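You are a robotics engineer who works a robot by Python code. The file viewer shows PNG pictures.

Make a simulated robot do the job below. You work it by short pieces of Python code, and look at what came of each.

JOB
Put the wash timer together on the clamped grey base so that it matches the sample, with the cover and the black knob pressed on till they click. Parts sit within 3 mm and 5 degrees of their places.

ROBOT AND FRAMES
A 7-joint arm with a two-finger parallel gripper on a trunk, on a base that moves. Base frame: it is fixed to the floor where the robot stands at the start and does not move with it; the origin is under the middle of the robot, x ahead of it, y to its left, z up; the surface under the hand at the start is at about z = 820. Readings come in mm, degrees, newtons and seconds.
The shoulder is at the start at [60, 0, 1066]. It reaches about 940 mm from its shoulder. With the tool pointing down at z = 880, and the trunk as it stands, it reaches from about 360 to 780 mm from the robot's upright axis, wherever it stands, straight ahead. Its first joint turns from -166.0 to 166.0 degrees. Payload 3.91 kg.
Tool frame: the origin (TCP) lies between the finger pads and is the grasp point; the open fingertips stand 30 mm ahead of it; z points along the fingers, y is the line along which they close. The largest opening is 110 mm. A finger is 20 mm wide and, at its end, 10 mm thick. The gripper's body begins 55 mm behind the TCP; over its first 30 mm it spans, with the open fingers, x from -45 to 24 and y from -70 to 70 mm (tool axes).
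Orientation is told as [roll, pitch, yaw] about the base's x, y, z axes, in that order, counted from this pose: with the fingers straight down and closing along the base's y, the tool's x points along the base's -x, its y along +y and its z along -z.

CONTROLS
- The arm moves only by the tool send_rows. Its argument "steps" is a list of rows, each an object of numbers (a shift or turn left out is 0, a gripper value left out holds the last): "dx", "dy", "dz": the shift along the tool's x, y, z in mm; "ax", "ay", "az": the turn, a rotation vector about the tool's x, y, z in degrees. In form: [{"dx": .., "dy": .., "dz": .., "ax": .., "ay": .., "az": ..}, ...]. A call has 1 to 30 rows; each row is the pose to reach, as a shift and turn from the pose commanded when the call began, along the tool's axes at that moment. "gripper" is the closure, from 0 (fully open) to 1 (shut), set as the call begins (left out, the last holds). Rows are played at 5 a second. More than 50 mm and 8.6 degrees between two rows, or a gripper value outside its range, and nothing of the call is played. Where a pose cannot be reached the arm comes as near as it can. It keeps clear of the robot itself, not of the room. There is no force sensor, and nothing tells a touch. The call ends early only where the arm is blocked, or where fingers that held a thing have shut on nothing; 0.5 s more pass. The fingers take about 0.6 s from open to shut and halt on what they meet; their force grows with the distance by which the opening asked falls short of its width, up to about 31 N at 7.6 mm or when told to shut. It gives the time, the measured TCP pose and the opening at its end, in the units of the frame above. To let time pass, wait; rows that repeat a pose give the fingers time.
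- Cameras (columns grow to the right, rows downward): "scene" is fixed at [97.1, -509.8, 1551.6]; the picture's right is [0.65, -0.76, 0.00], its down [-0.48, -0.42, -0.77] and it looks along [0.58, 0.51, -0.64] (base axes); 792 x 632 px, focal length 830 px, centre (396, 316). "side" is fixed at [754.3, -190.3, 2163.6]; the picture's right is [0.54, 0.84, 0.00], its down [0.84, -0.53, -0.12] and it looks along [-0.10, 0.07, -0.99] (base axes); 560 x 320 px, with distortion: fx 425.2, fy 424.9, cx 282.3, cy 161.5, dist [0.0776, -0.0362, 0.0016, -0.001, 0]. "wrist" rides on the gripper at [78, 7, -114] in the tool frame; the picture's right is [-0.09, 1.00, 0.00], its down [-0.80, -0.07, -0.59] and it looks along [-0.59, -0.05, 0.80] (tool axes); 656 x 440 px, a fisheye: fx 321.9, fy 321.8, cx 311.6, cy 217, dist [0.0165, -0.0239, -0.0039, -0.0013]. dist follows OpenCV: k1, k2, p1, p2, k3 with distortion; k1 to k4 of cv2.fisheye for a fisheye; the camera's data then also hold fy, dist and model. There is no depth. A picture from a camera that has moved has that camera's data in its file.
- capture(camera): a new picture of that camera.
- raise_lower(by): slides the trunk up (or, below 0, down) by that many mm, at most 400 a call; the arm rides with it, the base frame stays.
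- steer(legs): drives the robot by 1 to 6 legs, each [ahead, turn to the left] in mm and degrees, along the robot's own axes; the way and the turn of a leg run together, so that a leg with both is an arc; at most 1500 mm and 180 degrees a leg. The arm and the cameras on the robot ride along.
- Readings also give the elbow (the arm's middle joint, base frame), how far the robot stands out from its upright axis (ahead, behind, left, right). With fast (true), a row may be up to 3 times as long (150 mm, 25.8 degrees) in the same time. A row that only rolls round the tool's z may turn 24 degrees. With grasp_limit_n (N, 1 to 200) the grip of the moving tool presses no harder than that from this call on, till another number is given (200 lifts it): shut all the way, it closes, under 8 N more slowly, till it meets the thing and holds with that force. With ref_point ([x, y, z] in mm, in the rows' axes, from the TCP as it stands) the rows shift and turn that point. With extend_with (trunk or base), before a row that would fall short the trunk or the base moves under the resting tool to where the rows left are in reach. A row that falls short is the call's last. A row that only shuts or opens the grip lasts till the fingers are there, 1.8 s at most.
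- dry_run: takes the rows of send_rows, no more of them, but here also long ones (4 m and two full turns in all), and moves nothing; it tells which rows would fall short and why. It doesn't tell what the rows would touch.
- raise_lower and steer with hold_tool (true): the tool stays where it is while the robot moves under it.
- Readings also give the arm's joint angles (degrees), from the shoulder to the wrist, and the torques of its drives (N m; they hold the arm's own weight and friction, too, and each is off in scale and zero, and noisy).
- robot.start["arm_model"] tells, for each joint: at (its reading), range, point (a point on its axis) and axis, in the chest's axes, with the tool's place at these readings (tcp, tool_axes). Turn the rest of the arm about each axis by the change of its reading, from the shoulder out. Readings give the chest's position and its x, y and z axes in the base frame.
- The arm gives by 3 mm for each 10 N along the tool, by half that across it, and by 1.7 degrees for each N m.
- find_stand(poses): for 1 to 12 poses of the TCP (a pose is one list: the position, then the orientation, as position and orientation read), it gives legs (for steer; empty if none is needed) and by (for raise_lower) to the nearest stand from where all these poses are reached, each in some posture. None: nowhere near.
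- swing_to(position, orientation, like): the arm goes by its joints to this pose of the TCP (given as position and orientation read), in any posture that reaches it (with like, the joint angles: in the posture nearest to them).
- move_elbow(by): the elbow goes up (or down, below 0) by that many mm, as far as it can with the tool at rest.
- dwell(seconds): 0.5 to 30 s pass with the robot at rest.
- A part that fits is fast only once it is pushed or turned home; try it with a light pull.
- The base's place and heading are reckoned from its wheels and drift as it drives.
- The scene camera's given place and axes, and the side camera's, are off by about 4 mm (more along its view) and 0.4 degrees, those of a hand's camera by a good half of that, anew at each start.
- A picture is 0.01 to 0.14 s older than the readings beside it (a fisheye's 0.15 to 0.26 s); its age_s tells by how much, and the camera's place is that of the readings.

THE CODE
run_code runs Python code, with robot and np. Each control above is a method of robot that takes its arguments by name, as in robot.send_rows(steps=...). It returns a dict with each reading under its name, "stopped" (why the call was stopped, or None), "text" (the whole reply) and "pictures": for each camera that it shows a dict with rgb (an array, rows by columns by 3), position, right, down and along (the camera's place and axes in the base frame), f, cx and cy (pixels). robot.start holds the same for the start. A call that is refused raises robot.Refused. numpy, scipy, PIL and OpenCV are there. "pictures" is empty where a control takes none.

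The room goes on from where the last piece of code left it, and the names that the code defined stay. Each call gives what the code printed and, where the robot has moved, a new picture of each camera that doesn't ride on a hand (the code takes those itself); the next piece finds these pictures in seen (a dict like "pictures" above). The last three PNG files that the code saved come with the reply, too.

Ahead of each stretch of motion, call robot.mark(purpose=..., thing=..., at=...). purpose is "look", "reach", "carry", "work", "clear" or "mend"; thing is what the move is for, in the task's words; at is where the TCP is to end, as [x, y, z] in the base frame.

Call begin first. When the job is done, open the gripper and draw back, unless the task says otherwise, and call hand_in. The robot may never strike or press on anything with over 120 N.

Request:
begin()

```text
The code runs in /workdir/runs/start0.
t: 0.0
position: [407.0, -64.8, 1152.3]
orientation: [0.0, 0.0, -0.1]
opening: 110.1
joint angles: [7.9, -3.8, -2.5, 114.9, -0.2, 68.9, -10.4]
joint torques: [0.12, -8.37, 0.15, -6.67, 0.06, 0.0, -0.03]
elbow: [72.0, -3.1, 1444.7]
trunk travel left (down, up): [-511.0, 99.0]
robot x, y, heading: [-0.5, -0.2, -0.0]
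stands out: [452.0, 250.0, 258.0, 258.0]
chest position: [-0.5, -0.2, 1065.3]
chest axes: [[1.0, 0.0, 0.0], [0.0, 1.0, -0.0001], [0.0, 0.0001, 1.0]]
at 0 s; pictures: scene, side
```

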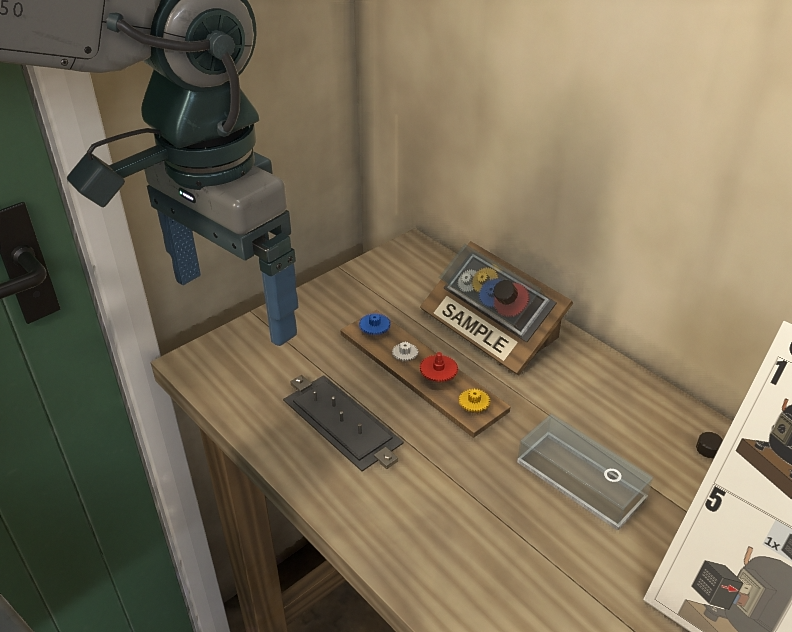

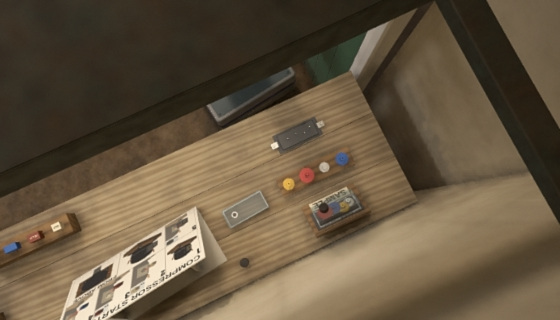

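```python
import cv2, json
from PIL import Image
print(robot.start.keys())
print(robot.start['arm_model'])
def save(name, rgb, box=None, s=1):
    im = rgb
    if box: im = rgb[box[1]:box[3], box[0]:box[2]]
    im = cv2.resize(np.ascontiguousarray(im), None, fx=s, fy=s, interpolation=cv2.INTER_CUBIC)
    Image.fromarray(im).save(name)
sc = robot.capture(camera='scene')['pictures']['scene']
sd = robot.capture(camera='side')['pictures']['side']
r = robot.capture(camera='wrist'); w0=r['pictures']['wrist']
print(r['text'])
for p in (sc,sd,w0): print({k:v for k,v in p.items() if k!='rgb'})
save('a.png', sc['rgb'], (270,220,600,490), 4)
save('b.png', sd['rgb'], (200,90,400,290), 5)
save('c.png', w0['rgb'], None, 2)
```

```text
dict_keys(['stopped', 'text', 't', 'position', 'orientation', 'opening', 'joint angles', 'joint torques', 'elbow', 'trunk travel left (down, up)', 'robot x, y, heading', 'stands out', 'chest position', 'chest axes', 'pictures', 'arm_model'])
{'at': [7.9, -3.81, -2.54, 114.87, -0.19, 68.94, -10.37], 'range': [[-164.0, 164.0], [-84.0, 118.0], [-147.0, 147.0], [2.0, 147.0], [-164.0, 164.0], [-115.0, 115.0], [-172.0, 172.0]], 'point': [[60.0, -0.1, -159.9], [60.0, -0.1, 0.1], [52.5, 1.0, 113.8], [72.0, -3.5, 381.7], [188.2, -24.8, 376.8], [406.7, -64.8, 291.2], [406.7, -64.8, 221.2]], 'axis': [[0.0, 0.0001, -1.0], [0.1375, 0.9905, 0.0001], [-0.0659, 0.0091, 0.9978], [0.1812, 0.9834, 0.003], [0.9179, -0.168, -0.3594], [0.18, 0.9837, 0.0], [-0.0001, 0.0, -1.0]], 'slides': [False, False, False, False, False, False, False], 'tcp': [406.6, -64.8, 86.2], 'tool_axes': [[-1.0, 0.0, 0.0001], [0.0, 1.0, 0.0], [-0.0001, 0.0, -1.0]]}
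taken
{'position': array([  97.1, -509.8, 1551.6]), 'right': array([ 0.6548, -0.7558,  0.    ]), 'down': array([-0.4807, -0.4164, -0.7717]), 'along': array([ 0.5833,  0.5053, -0.636 ]), 'f': 830.5, 'cx': 396.0, 'cy': 316.0, 'age_s': 0.056}
{'position': array([ 754.3, -190.3, 2163.6]), 'right': array([0.5363, 0.844 , 0.    ]), 'down': array([ 0.8377, -0.5323, -0.122 ]), 'along': array([-0.103 ,  0.0655, -0.9925]), 'f': 425.2, 'cx': 282.3, 'cy': 161.5, 'fy': 424.9, 'dist': array([ 0.0776, -0.0362,  0.0016, -0.001 ,  0.    ]), 'model': 'radial', 'age_s': 0.048}
{'position': array([ 327.8,  -58.5, 1266.5]), 'right': array([ 8.860e-02,  9.961e-01, -3.000e-04]), 'down': array([ 0.8015, -0.0711,  0.5938]), 'along': array([ 0.5915, -0.0528, -0.8046]), 'f': 321.9, 'cx': 311.6, 'cy': 217.0, 'fy': 321.8, 'dist': array([ 0.0165, -0.0239, -0.0039, -0.0013]), 'model': 'fisheye', 'age_s': 0.24}
at 0 s; pictures: a.png, b.png, c.png
```

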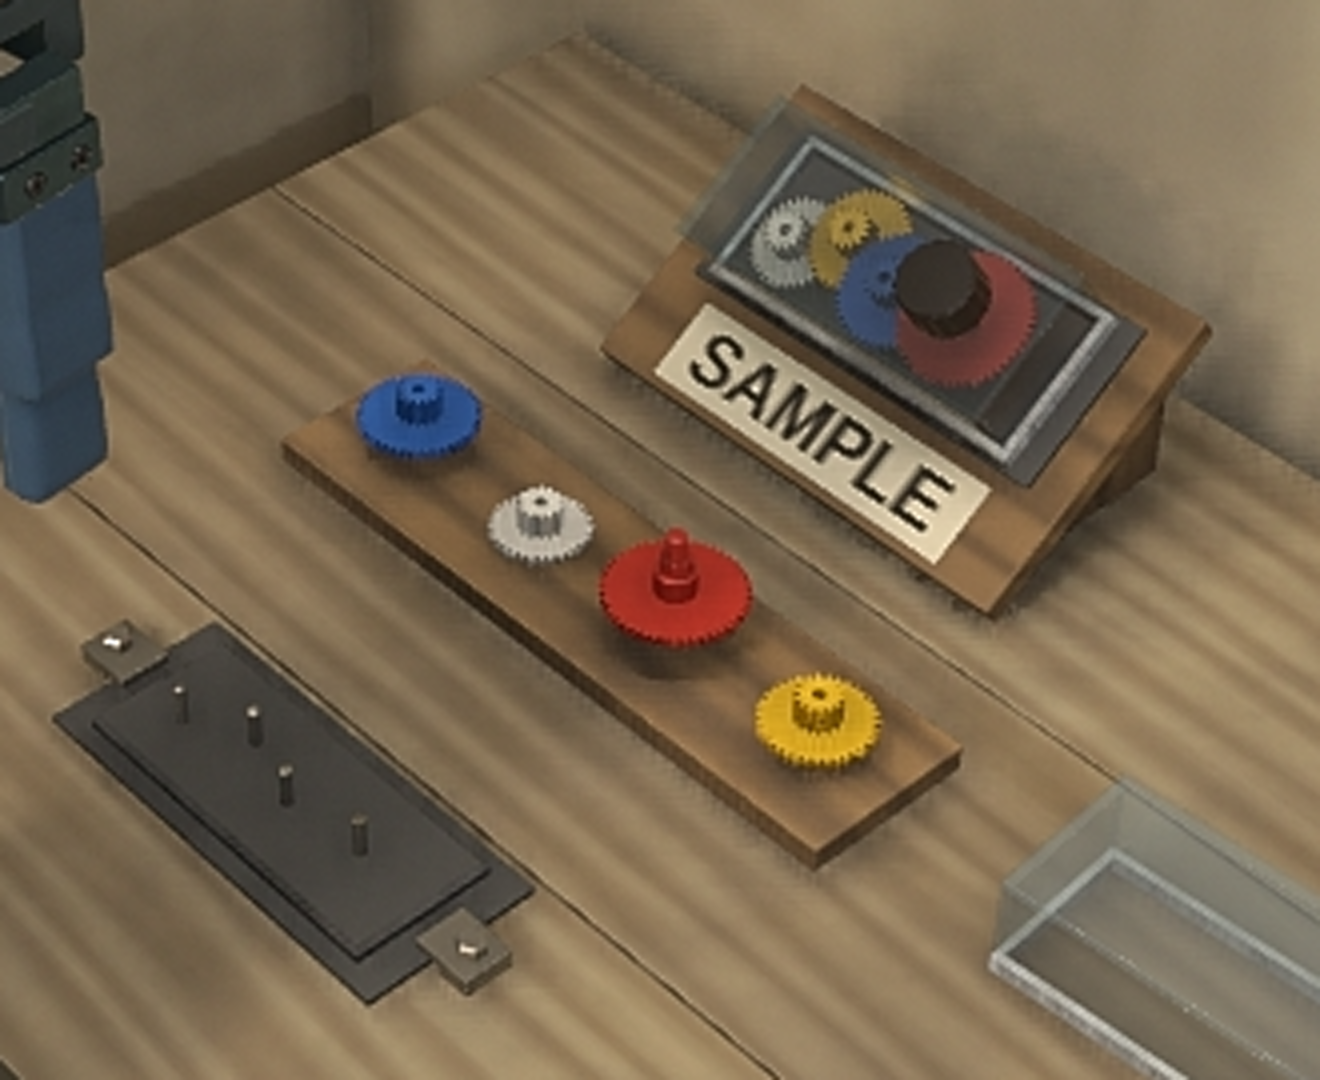

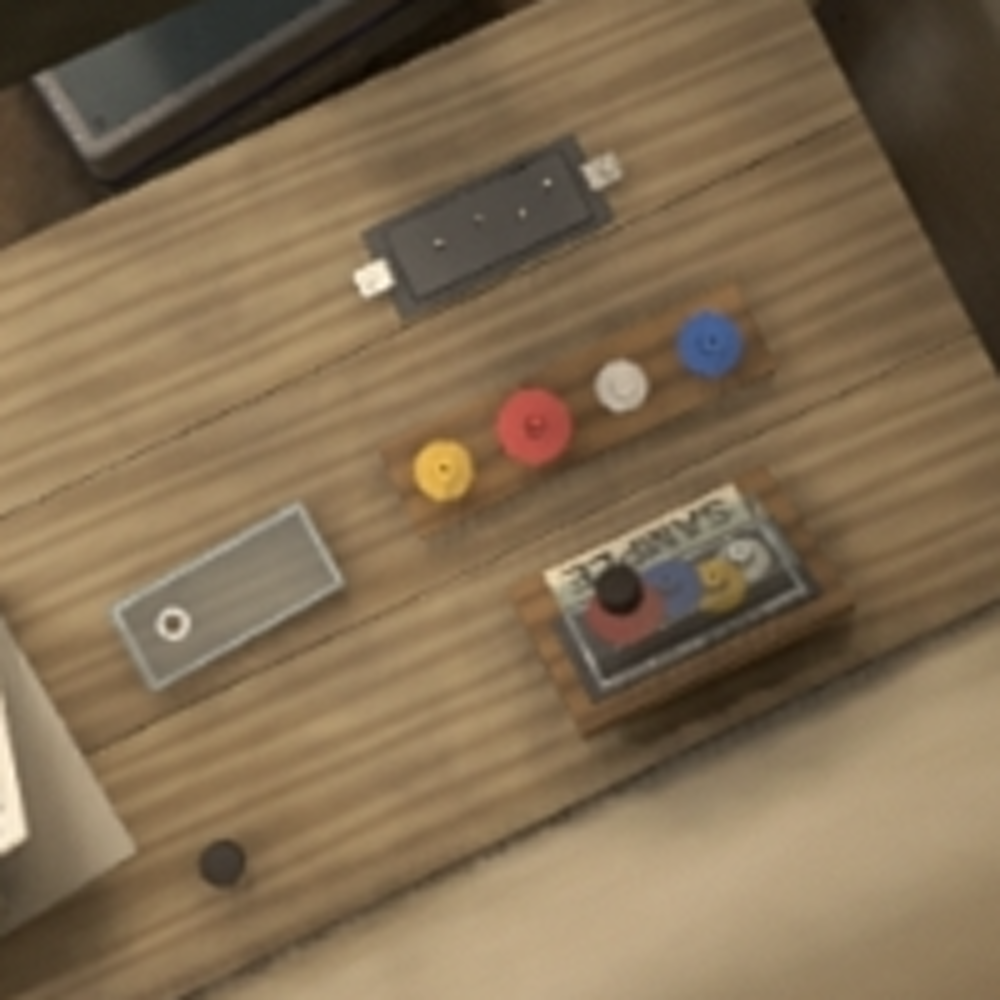

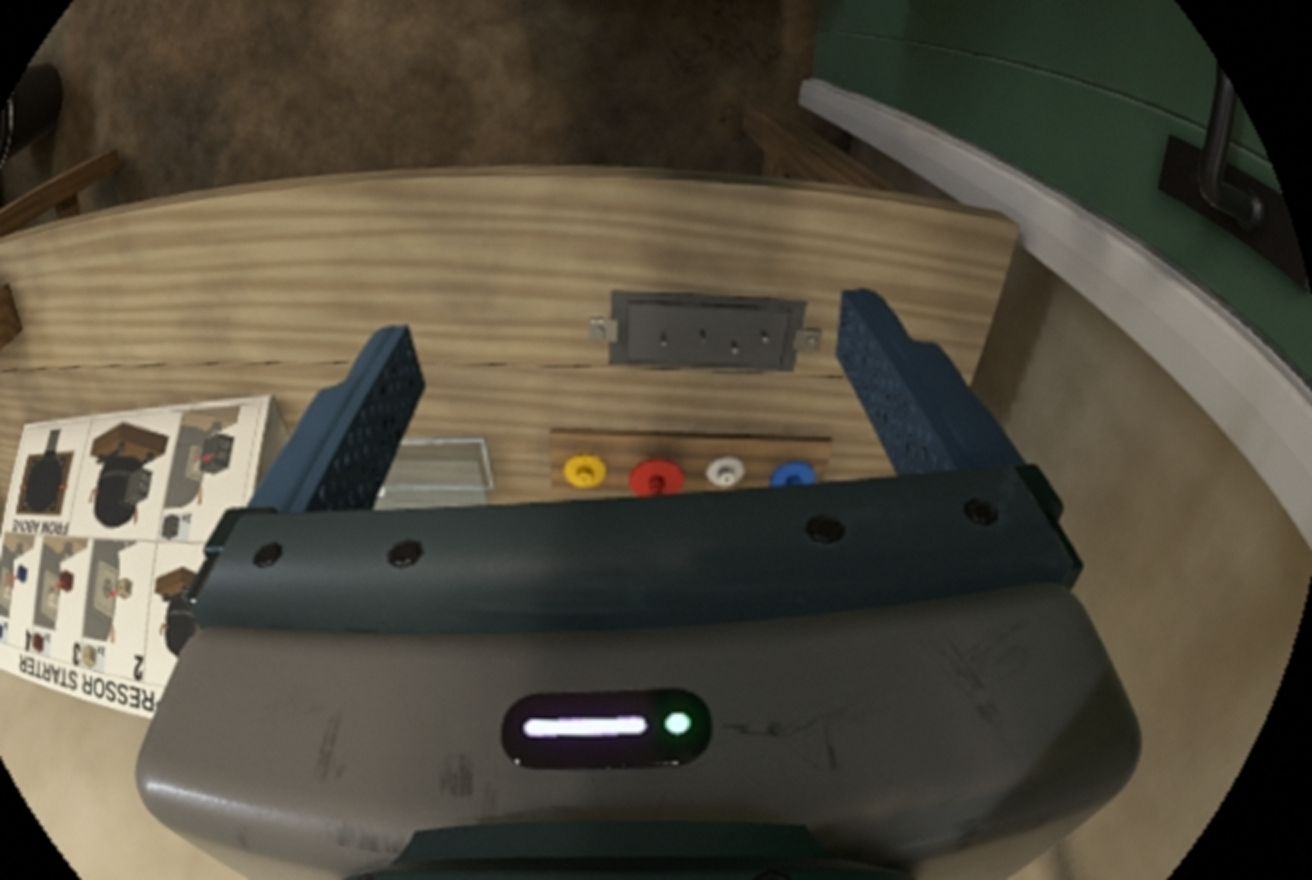

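```python
def ray(p, u, v):
    f=p['f']; fy=p.get('fy',f)
    K=np.array([[f,0,p['cx']],[0,fy,p['cy']],[0,0,1.]])
    pt=np.array([[[u,v]]],float)
    if p.get('model')=='fisheye':
        xd=(u-p['cx'])/f; yd=(v-p['cy'])/fy; td=np.hypot(xd,yd); k=p['dist']; t=td
        for _ in range(30):
            t=td/(1+k[0]*t**2+k[1]*t**4+k[2]*t**6+k[3]*t**8)
        s=np.tan(t)/td if td>1e-9 else 1
        x,y=xd*s,yd*s
    elif 'dist' in p:
        x,y=cv2.undistortPoints(pt,K,np.array(p['dist']))[0,0]
    else: x,y=(u-p['cx'])/f,(v-p['cy'])/fy
    d=x*p['right']+y*p['down']+p['along']
    return np.array(p['position'],float), d/np.linalg.norm(d)
def proj(p, X):
    X=np.atleast_2d(np.array(X,float))-p['position']
    x=X@p['right']; y=X@p['down']; z=X@p['along']
    f=p['f']; fy=p.get('fy',f)
    if p.get('model')=='fisheye':
        r=np.hypot(x,y); t=np.arctan2(r,z); k=p['dist']
        td=t*(1+k[0]*t**2+k[1]*t**4+k[2]*t**6+k[3]*t**8)
        a=td*x/np.maximum(r,1e-9); b=td*y/np.maximum(r,1e-9)
    elif 'dist' in p:
        x=x/z;y=y/z; k1,k2,p1,p2,k3=p['dist']; r2=x*x+y*y
        g=1+k1*r2+k2*r2**2+k3*r2**3
        a=x*g+2*p1*x*y+p2*(r2+2*x*x); b=y*g+p1*(r2+2*y*y)+2*p2*x*y
    else: a=x/z;b=y/z
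    return np.stack([a*f+p['cx'],b*fy+p['cy']],1)
def onz(p,u,v,z):
    o,d=ray(p,u,v); return o+d*(z-o[2])/d[2]
def tri(obs):
    A=np.zeros((3,3));b=np.zeros(3)
    for p,u,v in obs:
        o,d=ray(p,u,v); M=np.eye(3)-np.outer(d,d); A+=M;b+=M@o
    X=np.linalg.solve(A,b)
    return X,[np.round(proj(p,X)[0]-(u,v),1) for p,u,v in obs]
def avg(cam,n=8):
    ps=[robot.capture(camera=cam)['pictures'][cam] for _ in range(n)]
    p=dict(ps[-1]); p['rgb']=np.round(np.mean([q['rgb'].astype(float) for q in ps],0)).astype(np.uint8)
    p['sd']=np.std([q['rgb'].astype(float) for q in ps],0).mean()
    return p
np.set_printoptions(precision=2,suppress=True)
sc=avg('scene'); sd=avg('side'); w0=avg('wrist'); print(sc['sd'],sd['sd'],w0['sd'])
save('a.png', sc['rgb'], (420,235,580,375), 8)
save('b.png', sc['rgb'], (345,300,505,430), 8)
save('c.png', sc['rgb'], (505,400,735,540), 6)
```

```text
0.7173800914965789 0.696425897633566 5.041314964196626
at 0 s; pictures: a.png, b.png, c.png
```

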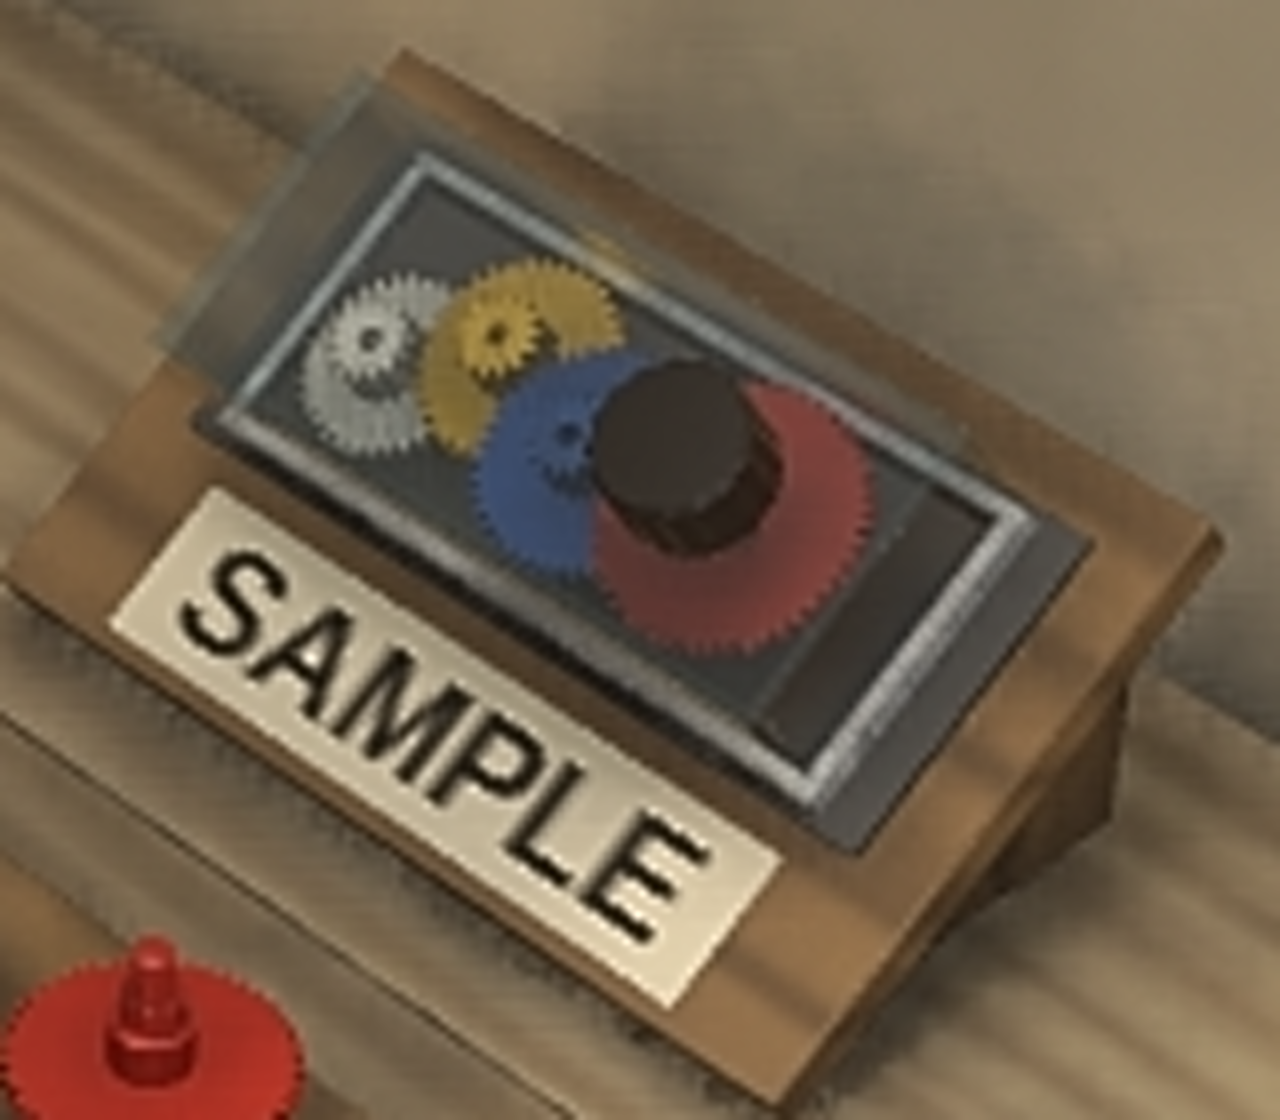

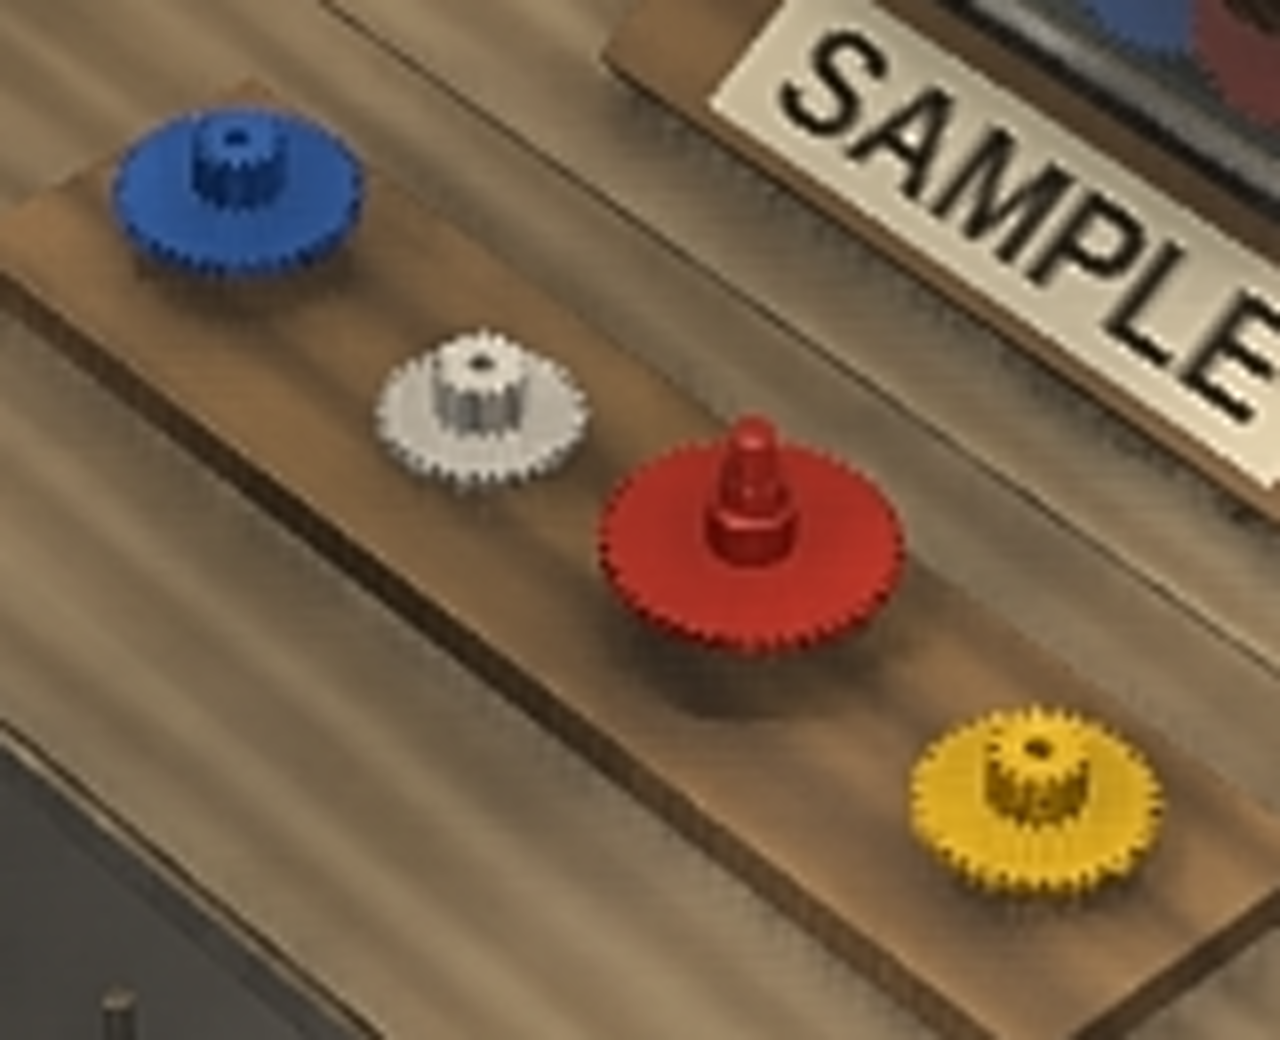

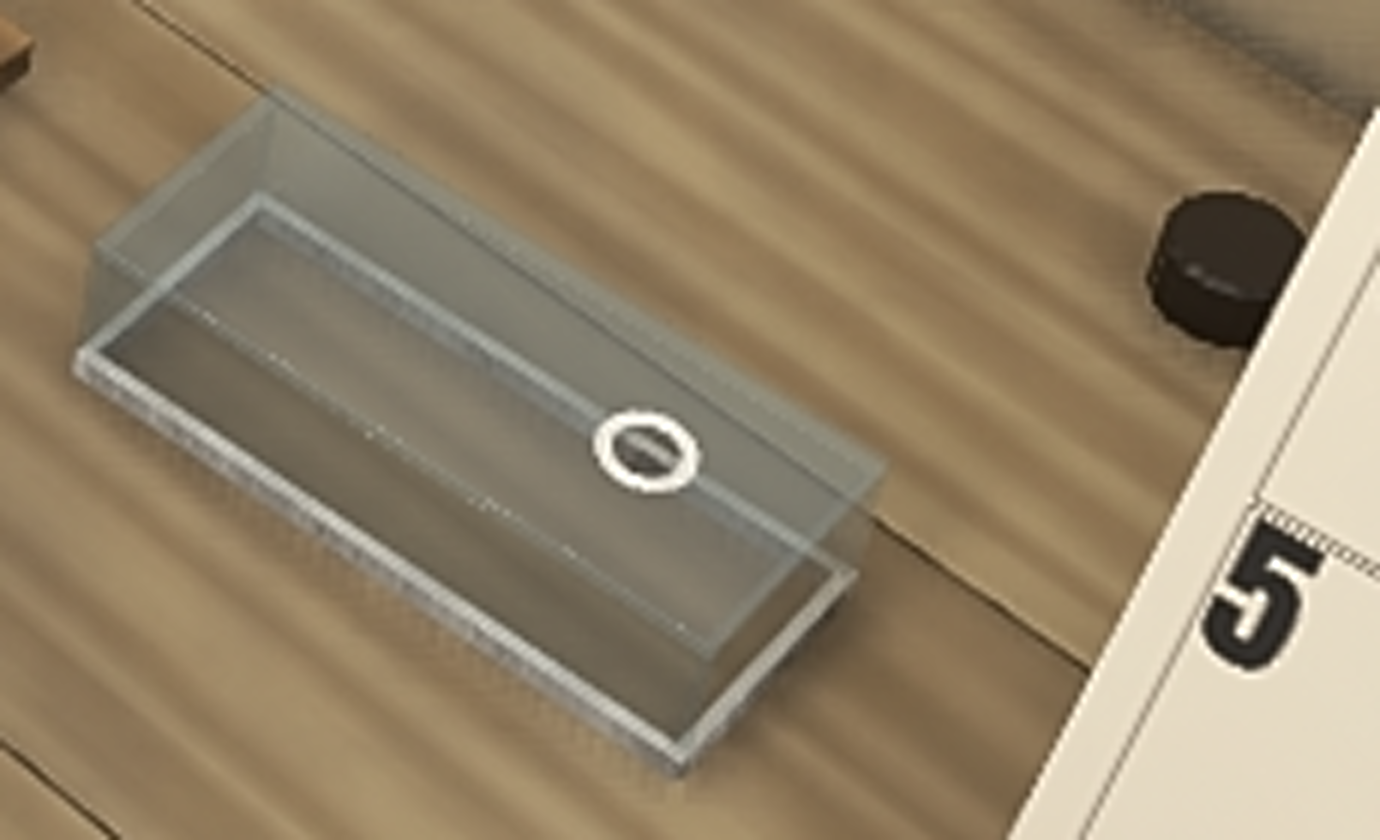

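```python
save('a.png', sc['rgb'], (275,365,415,480), 9)
save('b.png', w0['rgb'], (265,135,425,255), 8)
save('c.png', sd['rgb'], (215,110,365,275), 7)
```

```text
at 0 s; pictures: a.png, b.png, c.png
```

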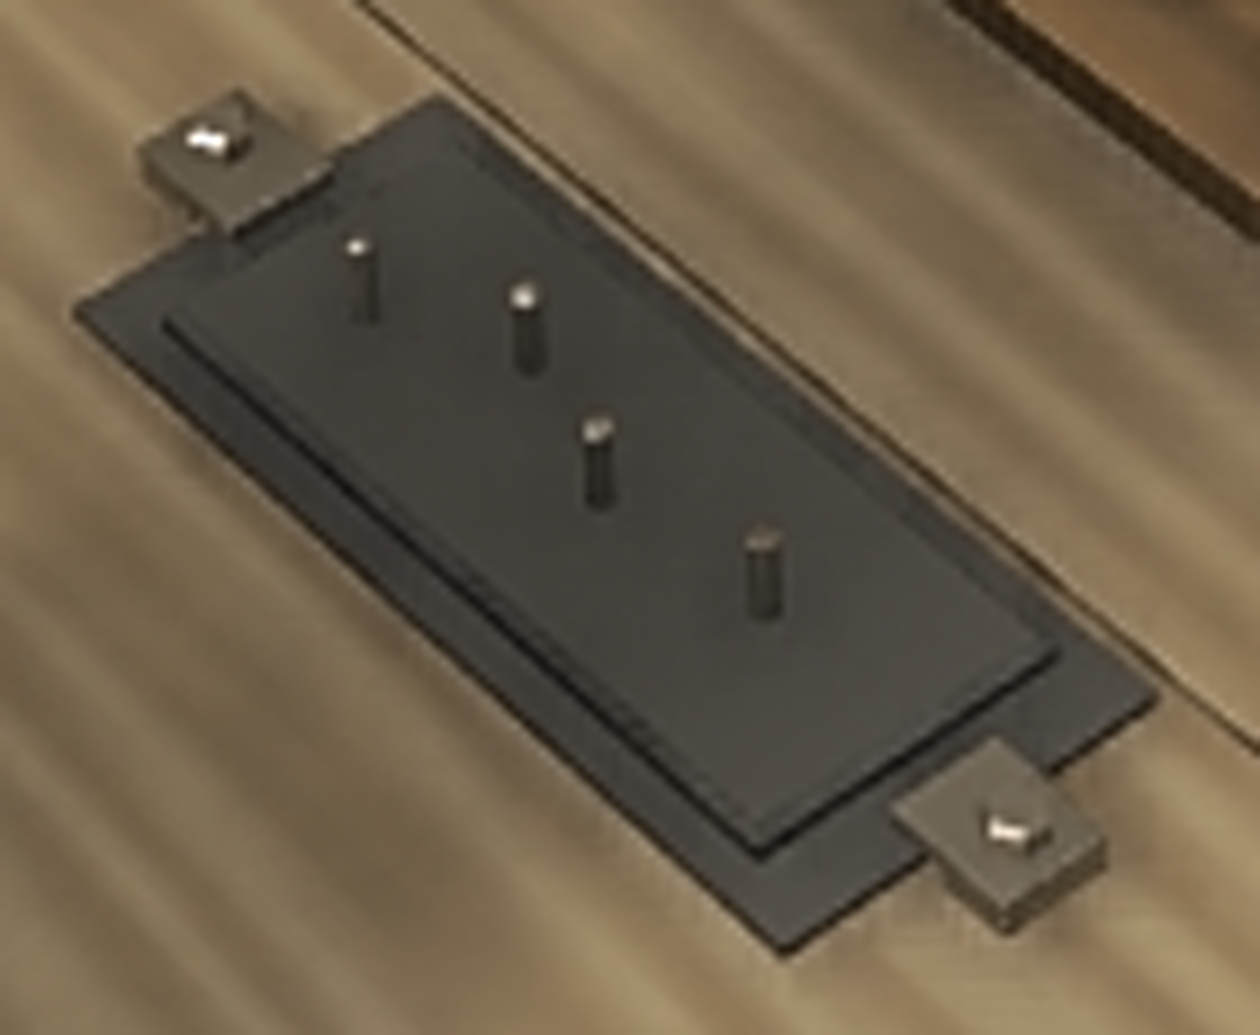

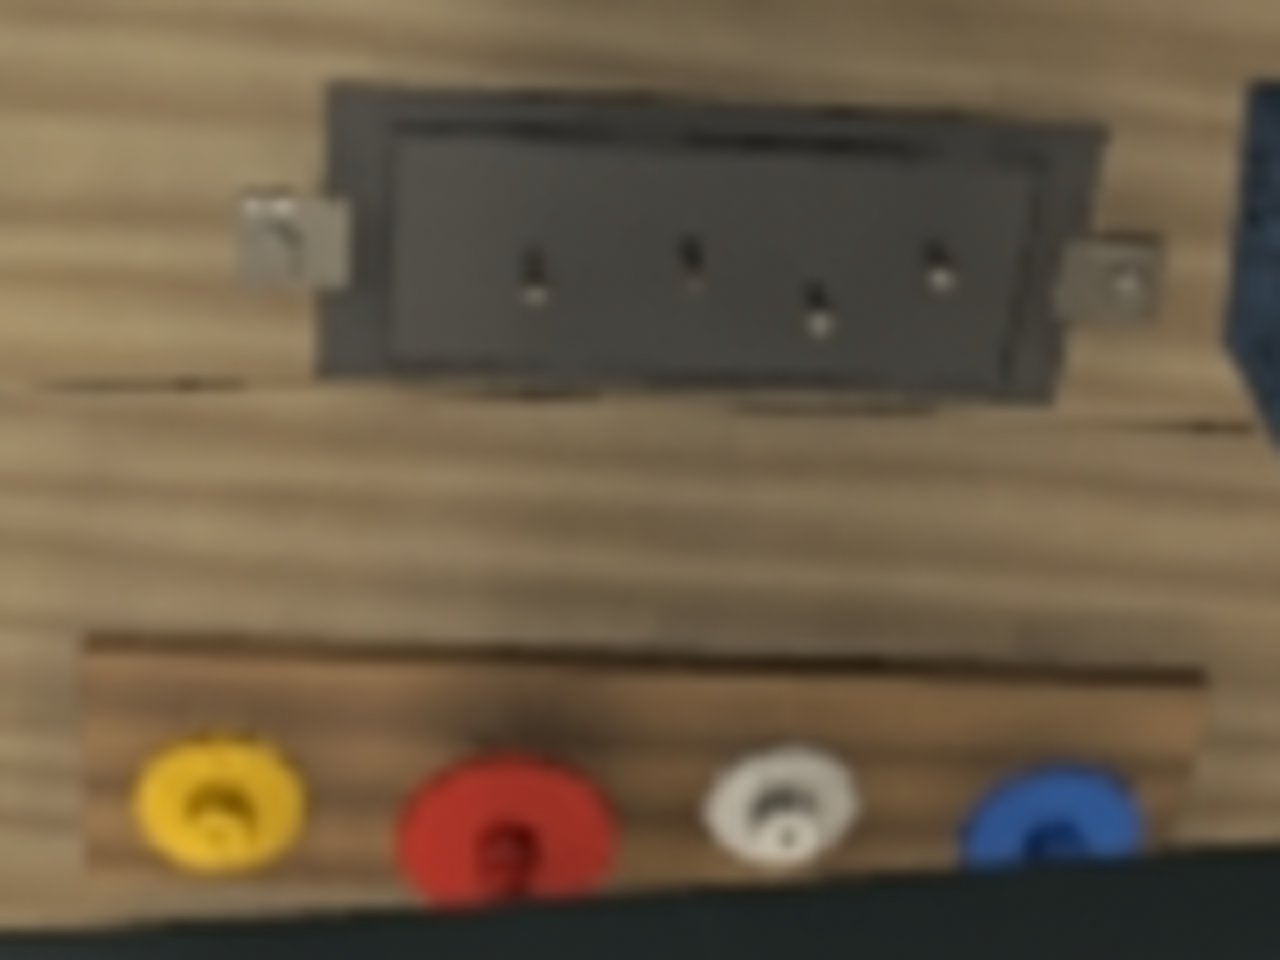

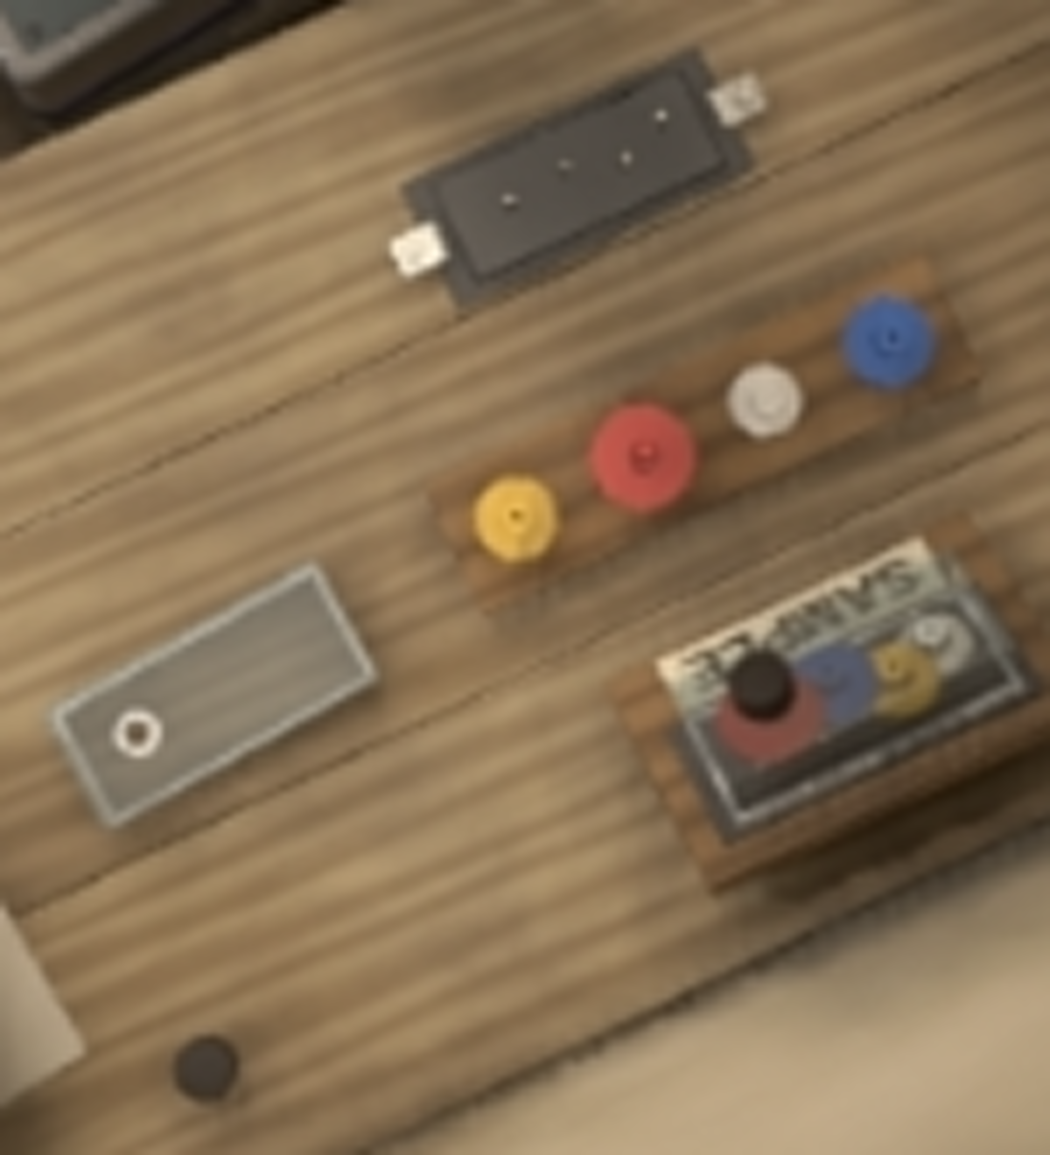

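```python
def Z(x0,y0,s): return lambda U,V:(x0+U/s,y0+V/s)
A=Z(275,365,9); B=Z(265,135,8); C=Z(215,110,7); G=Z(345,300,8); Cv=Z(505,400,6)
pts={
'pin1':[(sc,*A(358,246)),(w0,*B(941,277)),(sd,*C(661,116))],
'pin2':[(sc,*A(525,294)),(w0,*B(821,322)),(sd,*C(627,158))],
'pin3':[(sc,*A(597,428)),(w0,*B(695,281)),(sd,*C(565,164))],
'pin4':[(sc,*A(763,538)),(w0,*B(536,292)),(sd,*C(508,199))],
'bNL':[(sc,*A(72,312)),(w0,*B(1108,128)),(sd,*C(696,46))],
'bFL':[(sc,*A(438,93)),(w0,*B(1054,404)),(sd,*C(756,169))],
'bFR':[(sc,*A(1161,692)),(w0,*B(315,379)),(sd,*C(461,311))],
'bNR':[(sc,*A(785,950)),(w0,*B(329,84)),(sd,*C(401,188))],
'white':[(sc,*G(481,362)),(w0,*B(790,836)),(sd,*C(767,398))],
'yellow':[(sc,*G(1039,748)),(w0,*B(219,836)),(sd,*C(517,515))],
'blue':[(sc,*G(237,137)),(sd,*C(891,337))],
'redtop':[(sc,*G(752,430)),(sd,*C(646,452))],
'reddisc':[(sc,*G(752,540)),(sd,*C(643,457)),(w0,*B(506,838))],
'covhole':[(sc,*Cv(647,451)),(sd,*C(137,733))],
'knob':[(sc,*Cv(1235,240)),(sd,*C(206,1068))],
'covNL':[(sc,*Cv(75,368)),(sd,*C(316,561))],
'covFL':[(sc,*Cv(260,198)),(sd,*C(379,680))],
'covFR':[(sc,*Cv(858,577)),(sd,*C(110,829))],
'covNR':[(sc,*Cv(680,772)),(sd,*C(47,711))],
}
P0={}
for k,o in pts.items():
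    X,e=tri(o); P0[k]=X; print(k,X,e, tri(o[:2])[0])
```

```text
pin1 [567.66  29.43 842.33] [array([-1.5,  4.1]), array([0.7, 4. ]), array([-0.1, -0.5])] [562.14  26.02 850.37]
pin2 [575.71   6.13 842.49] [array([-1.5,  4.1]), array([0.6, 4. ]), array([-0.1, -0.5])] [570.8    3.59 849.39]
pin3 [563.49 -18.78 844.29] [array([-1.6,  3.8]), array([0.2, 3.7]), array([ 0. , -0.5])] [560.16 -19.96 848.95]
pin4 [563.18 -48.78 844.77] [array([-1.4,  3.9]), array([0.1, 3.7]), array([ 0.1, -0.6])] [560.   -49.45 849.12]
bNL [546.2   64.53 824.01] [array([-1.6,  3.4]), array([-0.1,  3.6]), array([ 0.1, -0.6])] [541.74  61.63 831.04]
bFL [609.17  56.98 823.35] [array([-1.4,  3.9]), array([-0.1,  3.7]), array([ 0.2, -0.6])] [605.09  55.19 828.71]
bFR [591.6  -92.51 822.88] [array([-0.7,  4.3]), array([0.8, 3.7]), array([-0. , -0.7])] [586.69 -93.41 829.34]
bNR [528.44 -84.38 822.49] [array([-1.1,  4.5]), array([0.2, 4.4]), array([ 0.1, -0.9])] [524.01 -84.96 829.2 ]
white [701.55   0.19 844.83] [array([-1. ,  4.1]), array([0.3, 3.2]), array([ 0.2, -0.4])] [699.07  -0.19 847.34]
yellow [ 685.81 -122.45  850.09] [array([-0.7,  4.3]), array([0.6, 3.3]), array([ 0.1, -0.5])] [ 682.29 -122.6   853.65]
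blue [709.53  57.43 862.11] [array([0.1, 0. ]), array([ 0. , -0.1])] [709.53  57.43 862.11]
redtop [694.77 -62.08 878.4 ] [array([0.9, 0.2]), array([ 0.2, -0.3])] [694.77 -62.08 878.4 ]
reddisc [693.98 -61.28 848.33] [array([-0.9,  4.6]), array([ 0.1, -0.5]), array([0.6, 3.6])] [695.04 -62.42 855.81]
covhole [ 678.24 -311.54  864.59] [array([1.8, 0.3]), array([ 0.4, -0.5])] [ 678.24 -311.54  864.59]
knob [ 815.3  -363.42  842.24] [array([1.6, 0.2]), array([ 0.4, -0.5])] [ 815.3  -363.42  842.24]
covNL [ 654.69 -208.82  829.33] [array([0.5, 0.1]), array([ 0.1, -0.2])] [ 654.69 -208.82  829.33]
covFL [ 714.23 -212.42  829.38] [array([1.3, 0.2]), array([ 0.3, -0.4])] [ 714.23 -212.42  829.38]
covFR [ 705.44 -345.83  831.8 ] [array([2.5, 0.5]), array([ 0.5, -0.7])] [ 705.44 -345.83  831.8 ]
covNR [ 646.55 -342.55  832.27] [array([2.4, 0.5]), array([ 0.5, -0.7])] [ 646.55 -342.55  832.27]
at 0 s; pictures: none, as the robot has not moved
```

```python
print('table NL',tri([(sc,152,361),(sd,350,71)]))
print('table FL',tri([(sc,414,228),(sd,417,202)]))
print('front edge',onz(sc,470,632,825),onz(sd,0,200,825),onz(sd,220,126,825))
print('robot base corners', [onz(sd,u,v,z) for (u,v) in [(219,124),(293,84)] for z in (200,350)])
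print('sign near-left bottom',tri([(sc,644,600),(sd,196,207),(w0,136,198)]))
print('sign top left', onz(sd,205,260,1000), onz(sd,205,260,1050), tri([(sc,785,321),(sd,205,260)]))
print('sign back',onz(sd,227,260,825))
S=Z(420,235,8)
print('sample knob',tri([(sc,*S(675,437)),(sd,*C(762,682))]))
print('sample top corners',tri([(sc,*S(405,48)),(sd,371,211)]),tri([(sc,*S(1212,525)),(sd,*C(715,890))]))
print('sample low corners',tri([(sc,*S(0,570)),(sd,*C(970,515))]),tri([(sc,*S(775,1100)),(sd,*C(610,690))]))
poses=[[562,26,870,0,0,-96],[560,-49,870,0,0,-96],[560,-10,960,0,0,-96],[709,57,875,0,0,-96],[680,-277,865,0,0,-94],[815,-363,855,0,0,-96],[815,-363,930,0,0,-96]]
print(robot.find_stand(poses=poses)['text'])
save('a.png', sd['rgb'], None, 2.5)
```

```text
table NL (array([484.82, 239.94, 830.98]), [array([-0.3, -0.1]), array([-0. ,  0.1])])
table FL (array([945.94, 185.27, 826.75]), [array([1.4, 0.3]), array([ 0.3, -0.7])])
front edge [ 455.65 -291.33  825.  ] [ 252.76 -891.94  825.  ] [ 411.9  -208.65  825.  ]
robot base corners [array([ 241.39, -216.18,  200.  ]), array([ 280.57, -214.2 ,  350.  ]), array([264.45, 181.37, 200.  ]), array([301.87, 152.98, 350.  ])]
sign near-left bottom (array([ 589.43, -402.56,  823.63]), [array([1.2, 5.6]), array([ 0.5, -1.2]), array([0.5, 3.2])])
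sign top left [ 746.22 -428.75 1000.  ] [ 746.57 -418.51 1050.  ] (array([ 745.3 , -406.18, 1085.57]), [array([6.5, 0.6]), array([ 1.5, -1.7])])
sign back [ 781.34 -408.16  825.  ]
sample knob (array([802.88, -77.69, 921.02]), [array([0.8, 0.1]), array([ 0.2, -0.3])])
sample top corners (array([886.2 ,  35.57, 900.11]), [array([0.8, 0.2]), array([ 0.2, -0.4])]) (array([ 865.41, -139.4 ,  898.15]), [array([0.8, 0.1]), array([ 0.2, -0.3])])
sample low corners (array([793.95,  48.99, 833.23]), [array([0.6, 0.1]), array([ 0.1, -0.3])]) (array([ 772.88, -127.89,  832.07]), [array([1.4, 0.2]), array([ 0.3, -0.5])])
legs: [[0.0, -26.6], [335.4, 0.0], [0.0, 26.6]]
by: -200.0
at 0 s; pictures: scene, side, a.png
```

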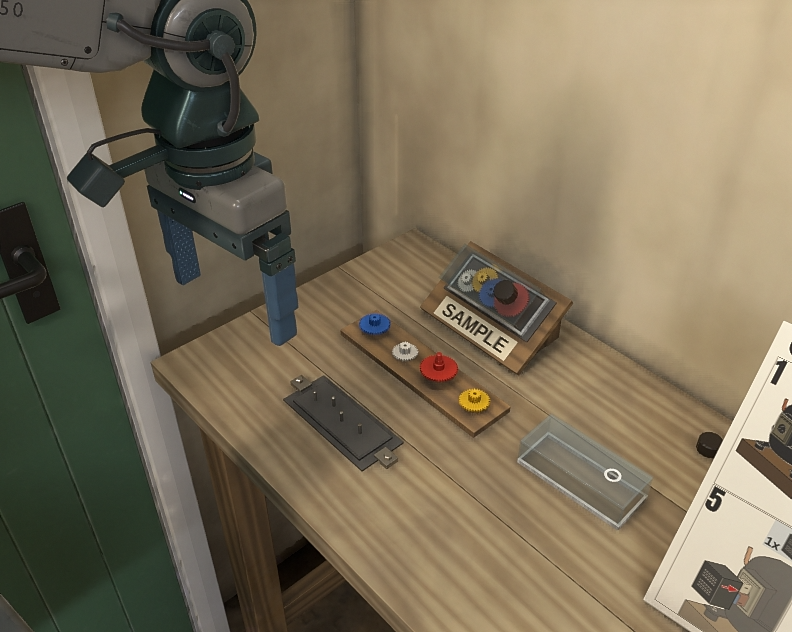

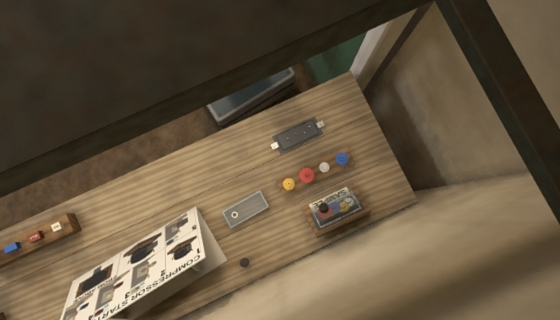

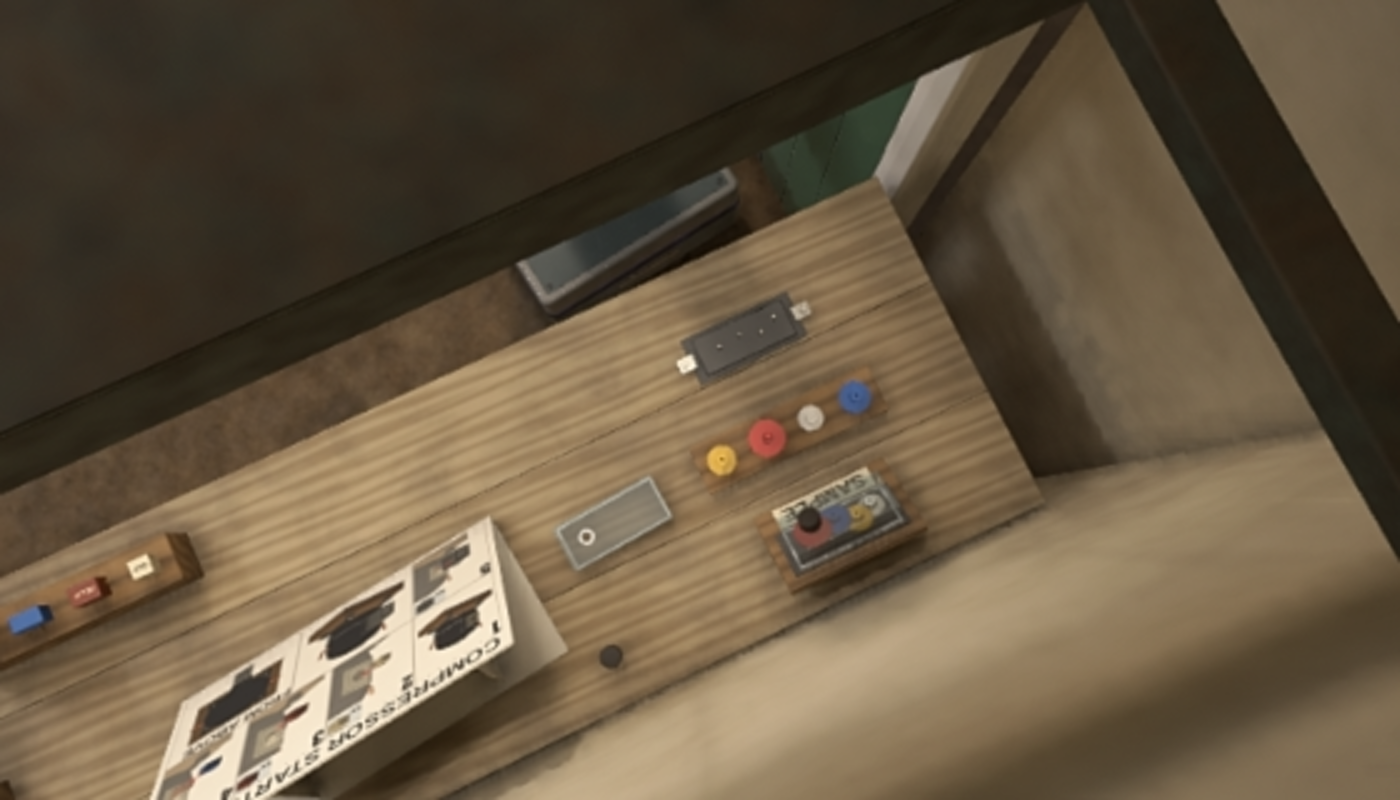

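```python
def ortho(p,xr,yr,z,s,off=0.5):
    # picture: up=+x, left=+y
    xs=np.arange(xr[1],xr[0],-1/s); ys=np.arange(yr[1],yr[0],-1/s)
    YY,XX=np.meshgrid(ys,xs)
    uv=proj(p,np.stack([XX.ravel(),YY.ravel(),np.full(XX.size,z)],1)).astype(np.float32)-off
    return cv2.remap(p['rgb'],uv[:,0].reshape(XX.shape),uv[:,1].reshape(XX.shape),cv2.INTER_CUBIC)
def grid(im,xr,yr,s,st):
    im=im.copy()
    for x in range(int(np.ceil(xr[0]/st)*st),int(xr[1]),st):
        v=int(round((xr[1]-x)*s)); ov=im.copy(); cv2.line(ov,(0,v),(im.shape[1],v),(0,255,255),1); im=cv2.addWeighted(ov,.35,im,.65,0); cv2.putText(im,str(x),(2,v-2),0,.45,(0,255,255),1)
    for y in range(int(np.ceil(yr[0]/st)*st),int(yr[1]),st):
        u=int(round((yr[1]-y)*s)); ov=im.copy(); cv2.line(ov,(u,0),(u,im.shape[0]),(0,255,255),1); im=cv2.addWeighted(ov,.35,im,.65,0); cv2.putText(im,str(y),(u+2,12),0,.45,(0,255,255),1)
    return im
xr=(250,1000);yr=(-900,400)
save('a.png',grid(ortho(sd,xr,yr,825,1.1),xr,yr,1.1,100))
save('b.png', sd['rgb'], (140,190,290,320), 8)
save('c.png', w0['rgb'], (0,170,200,370), 6)
```

```text
at 0 s; pictures: a.png, b.png, c.png
```

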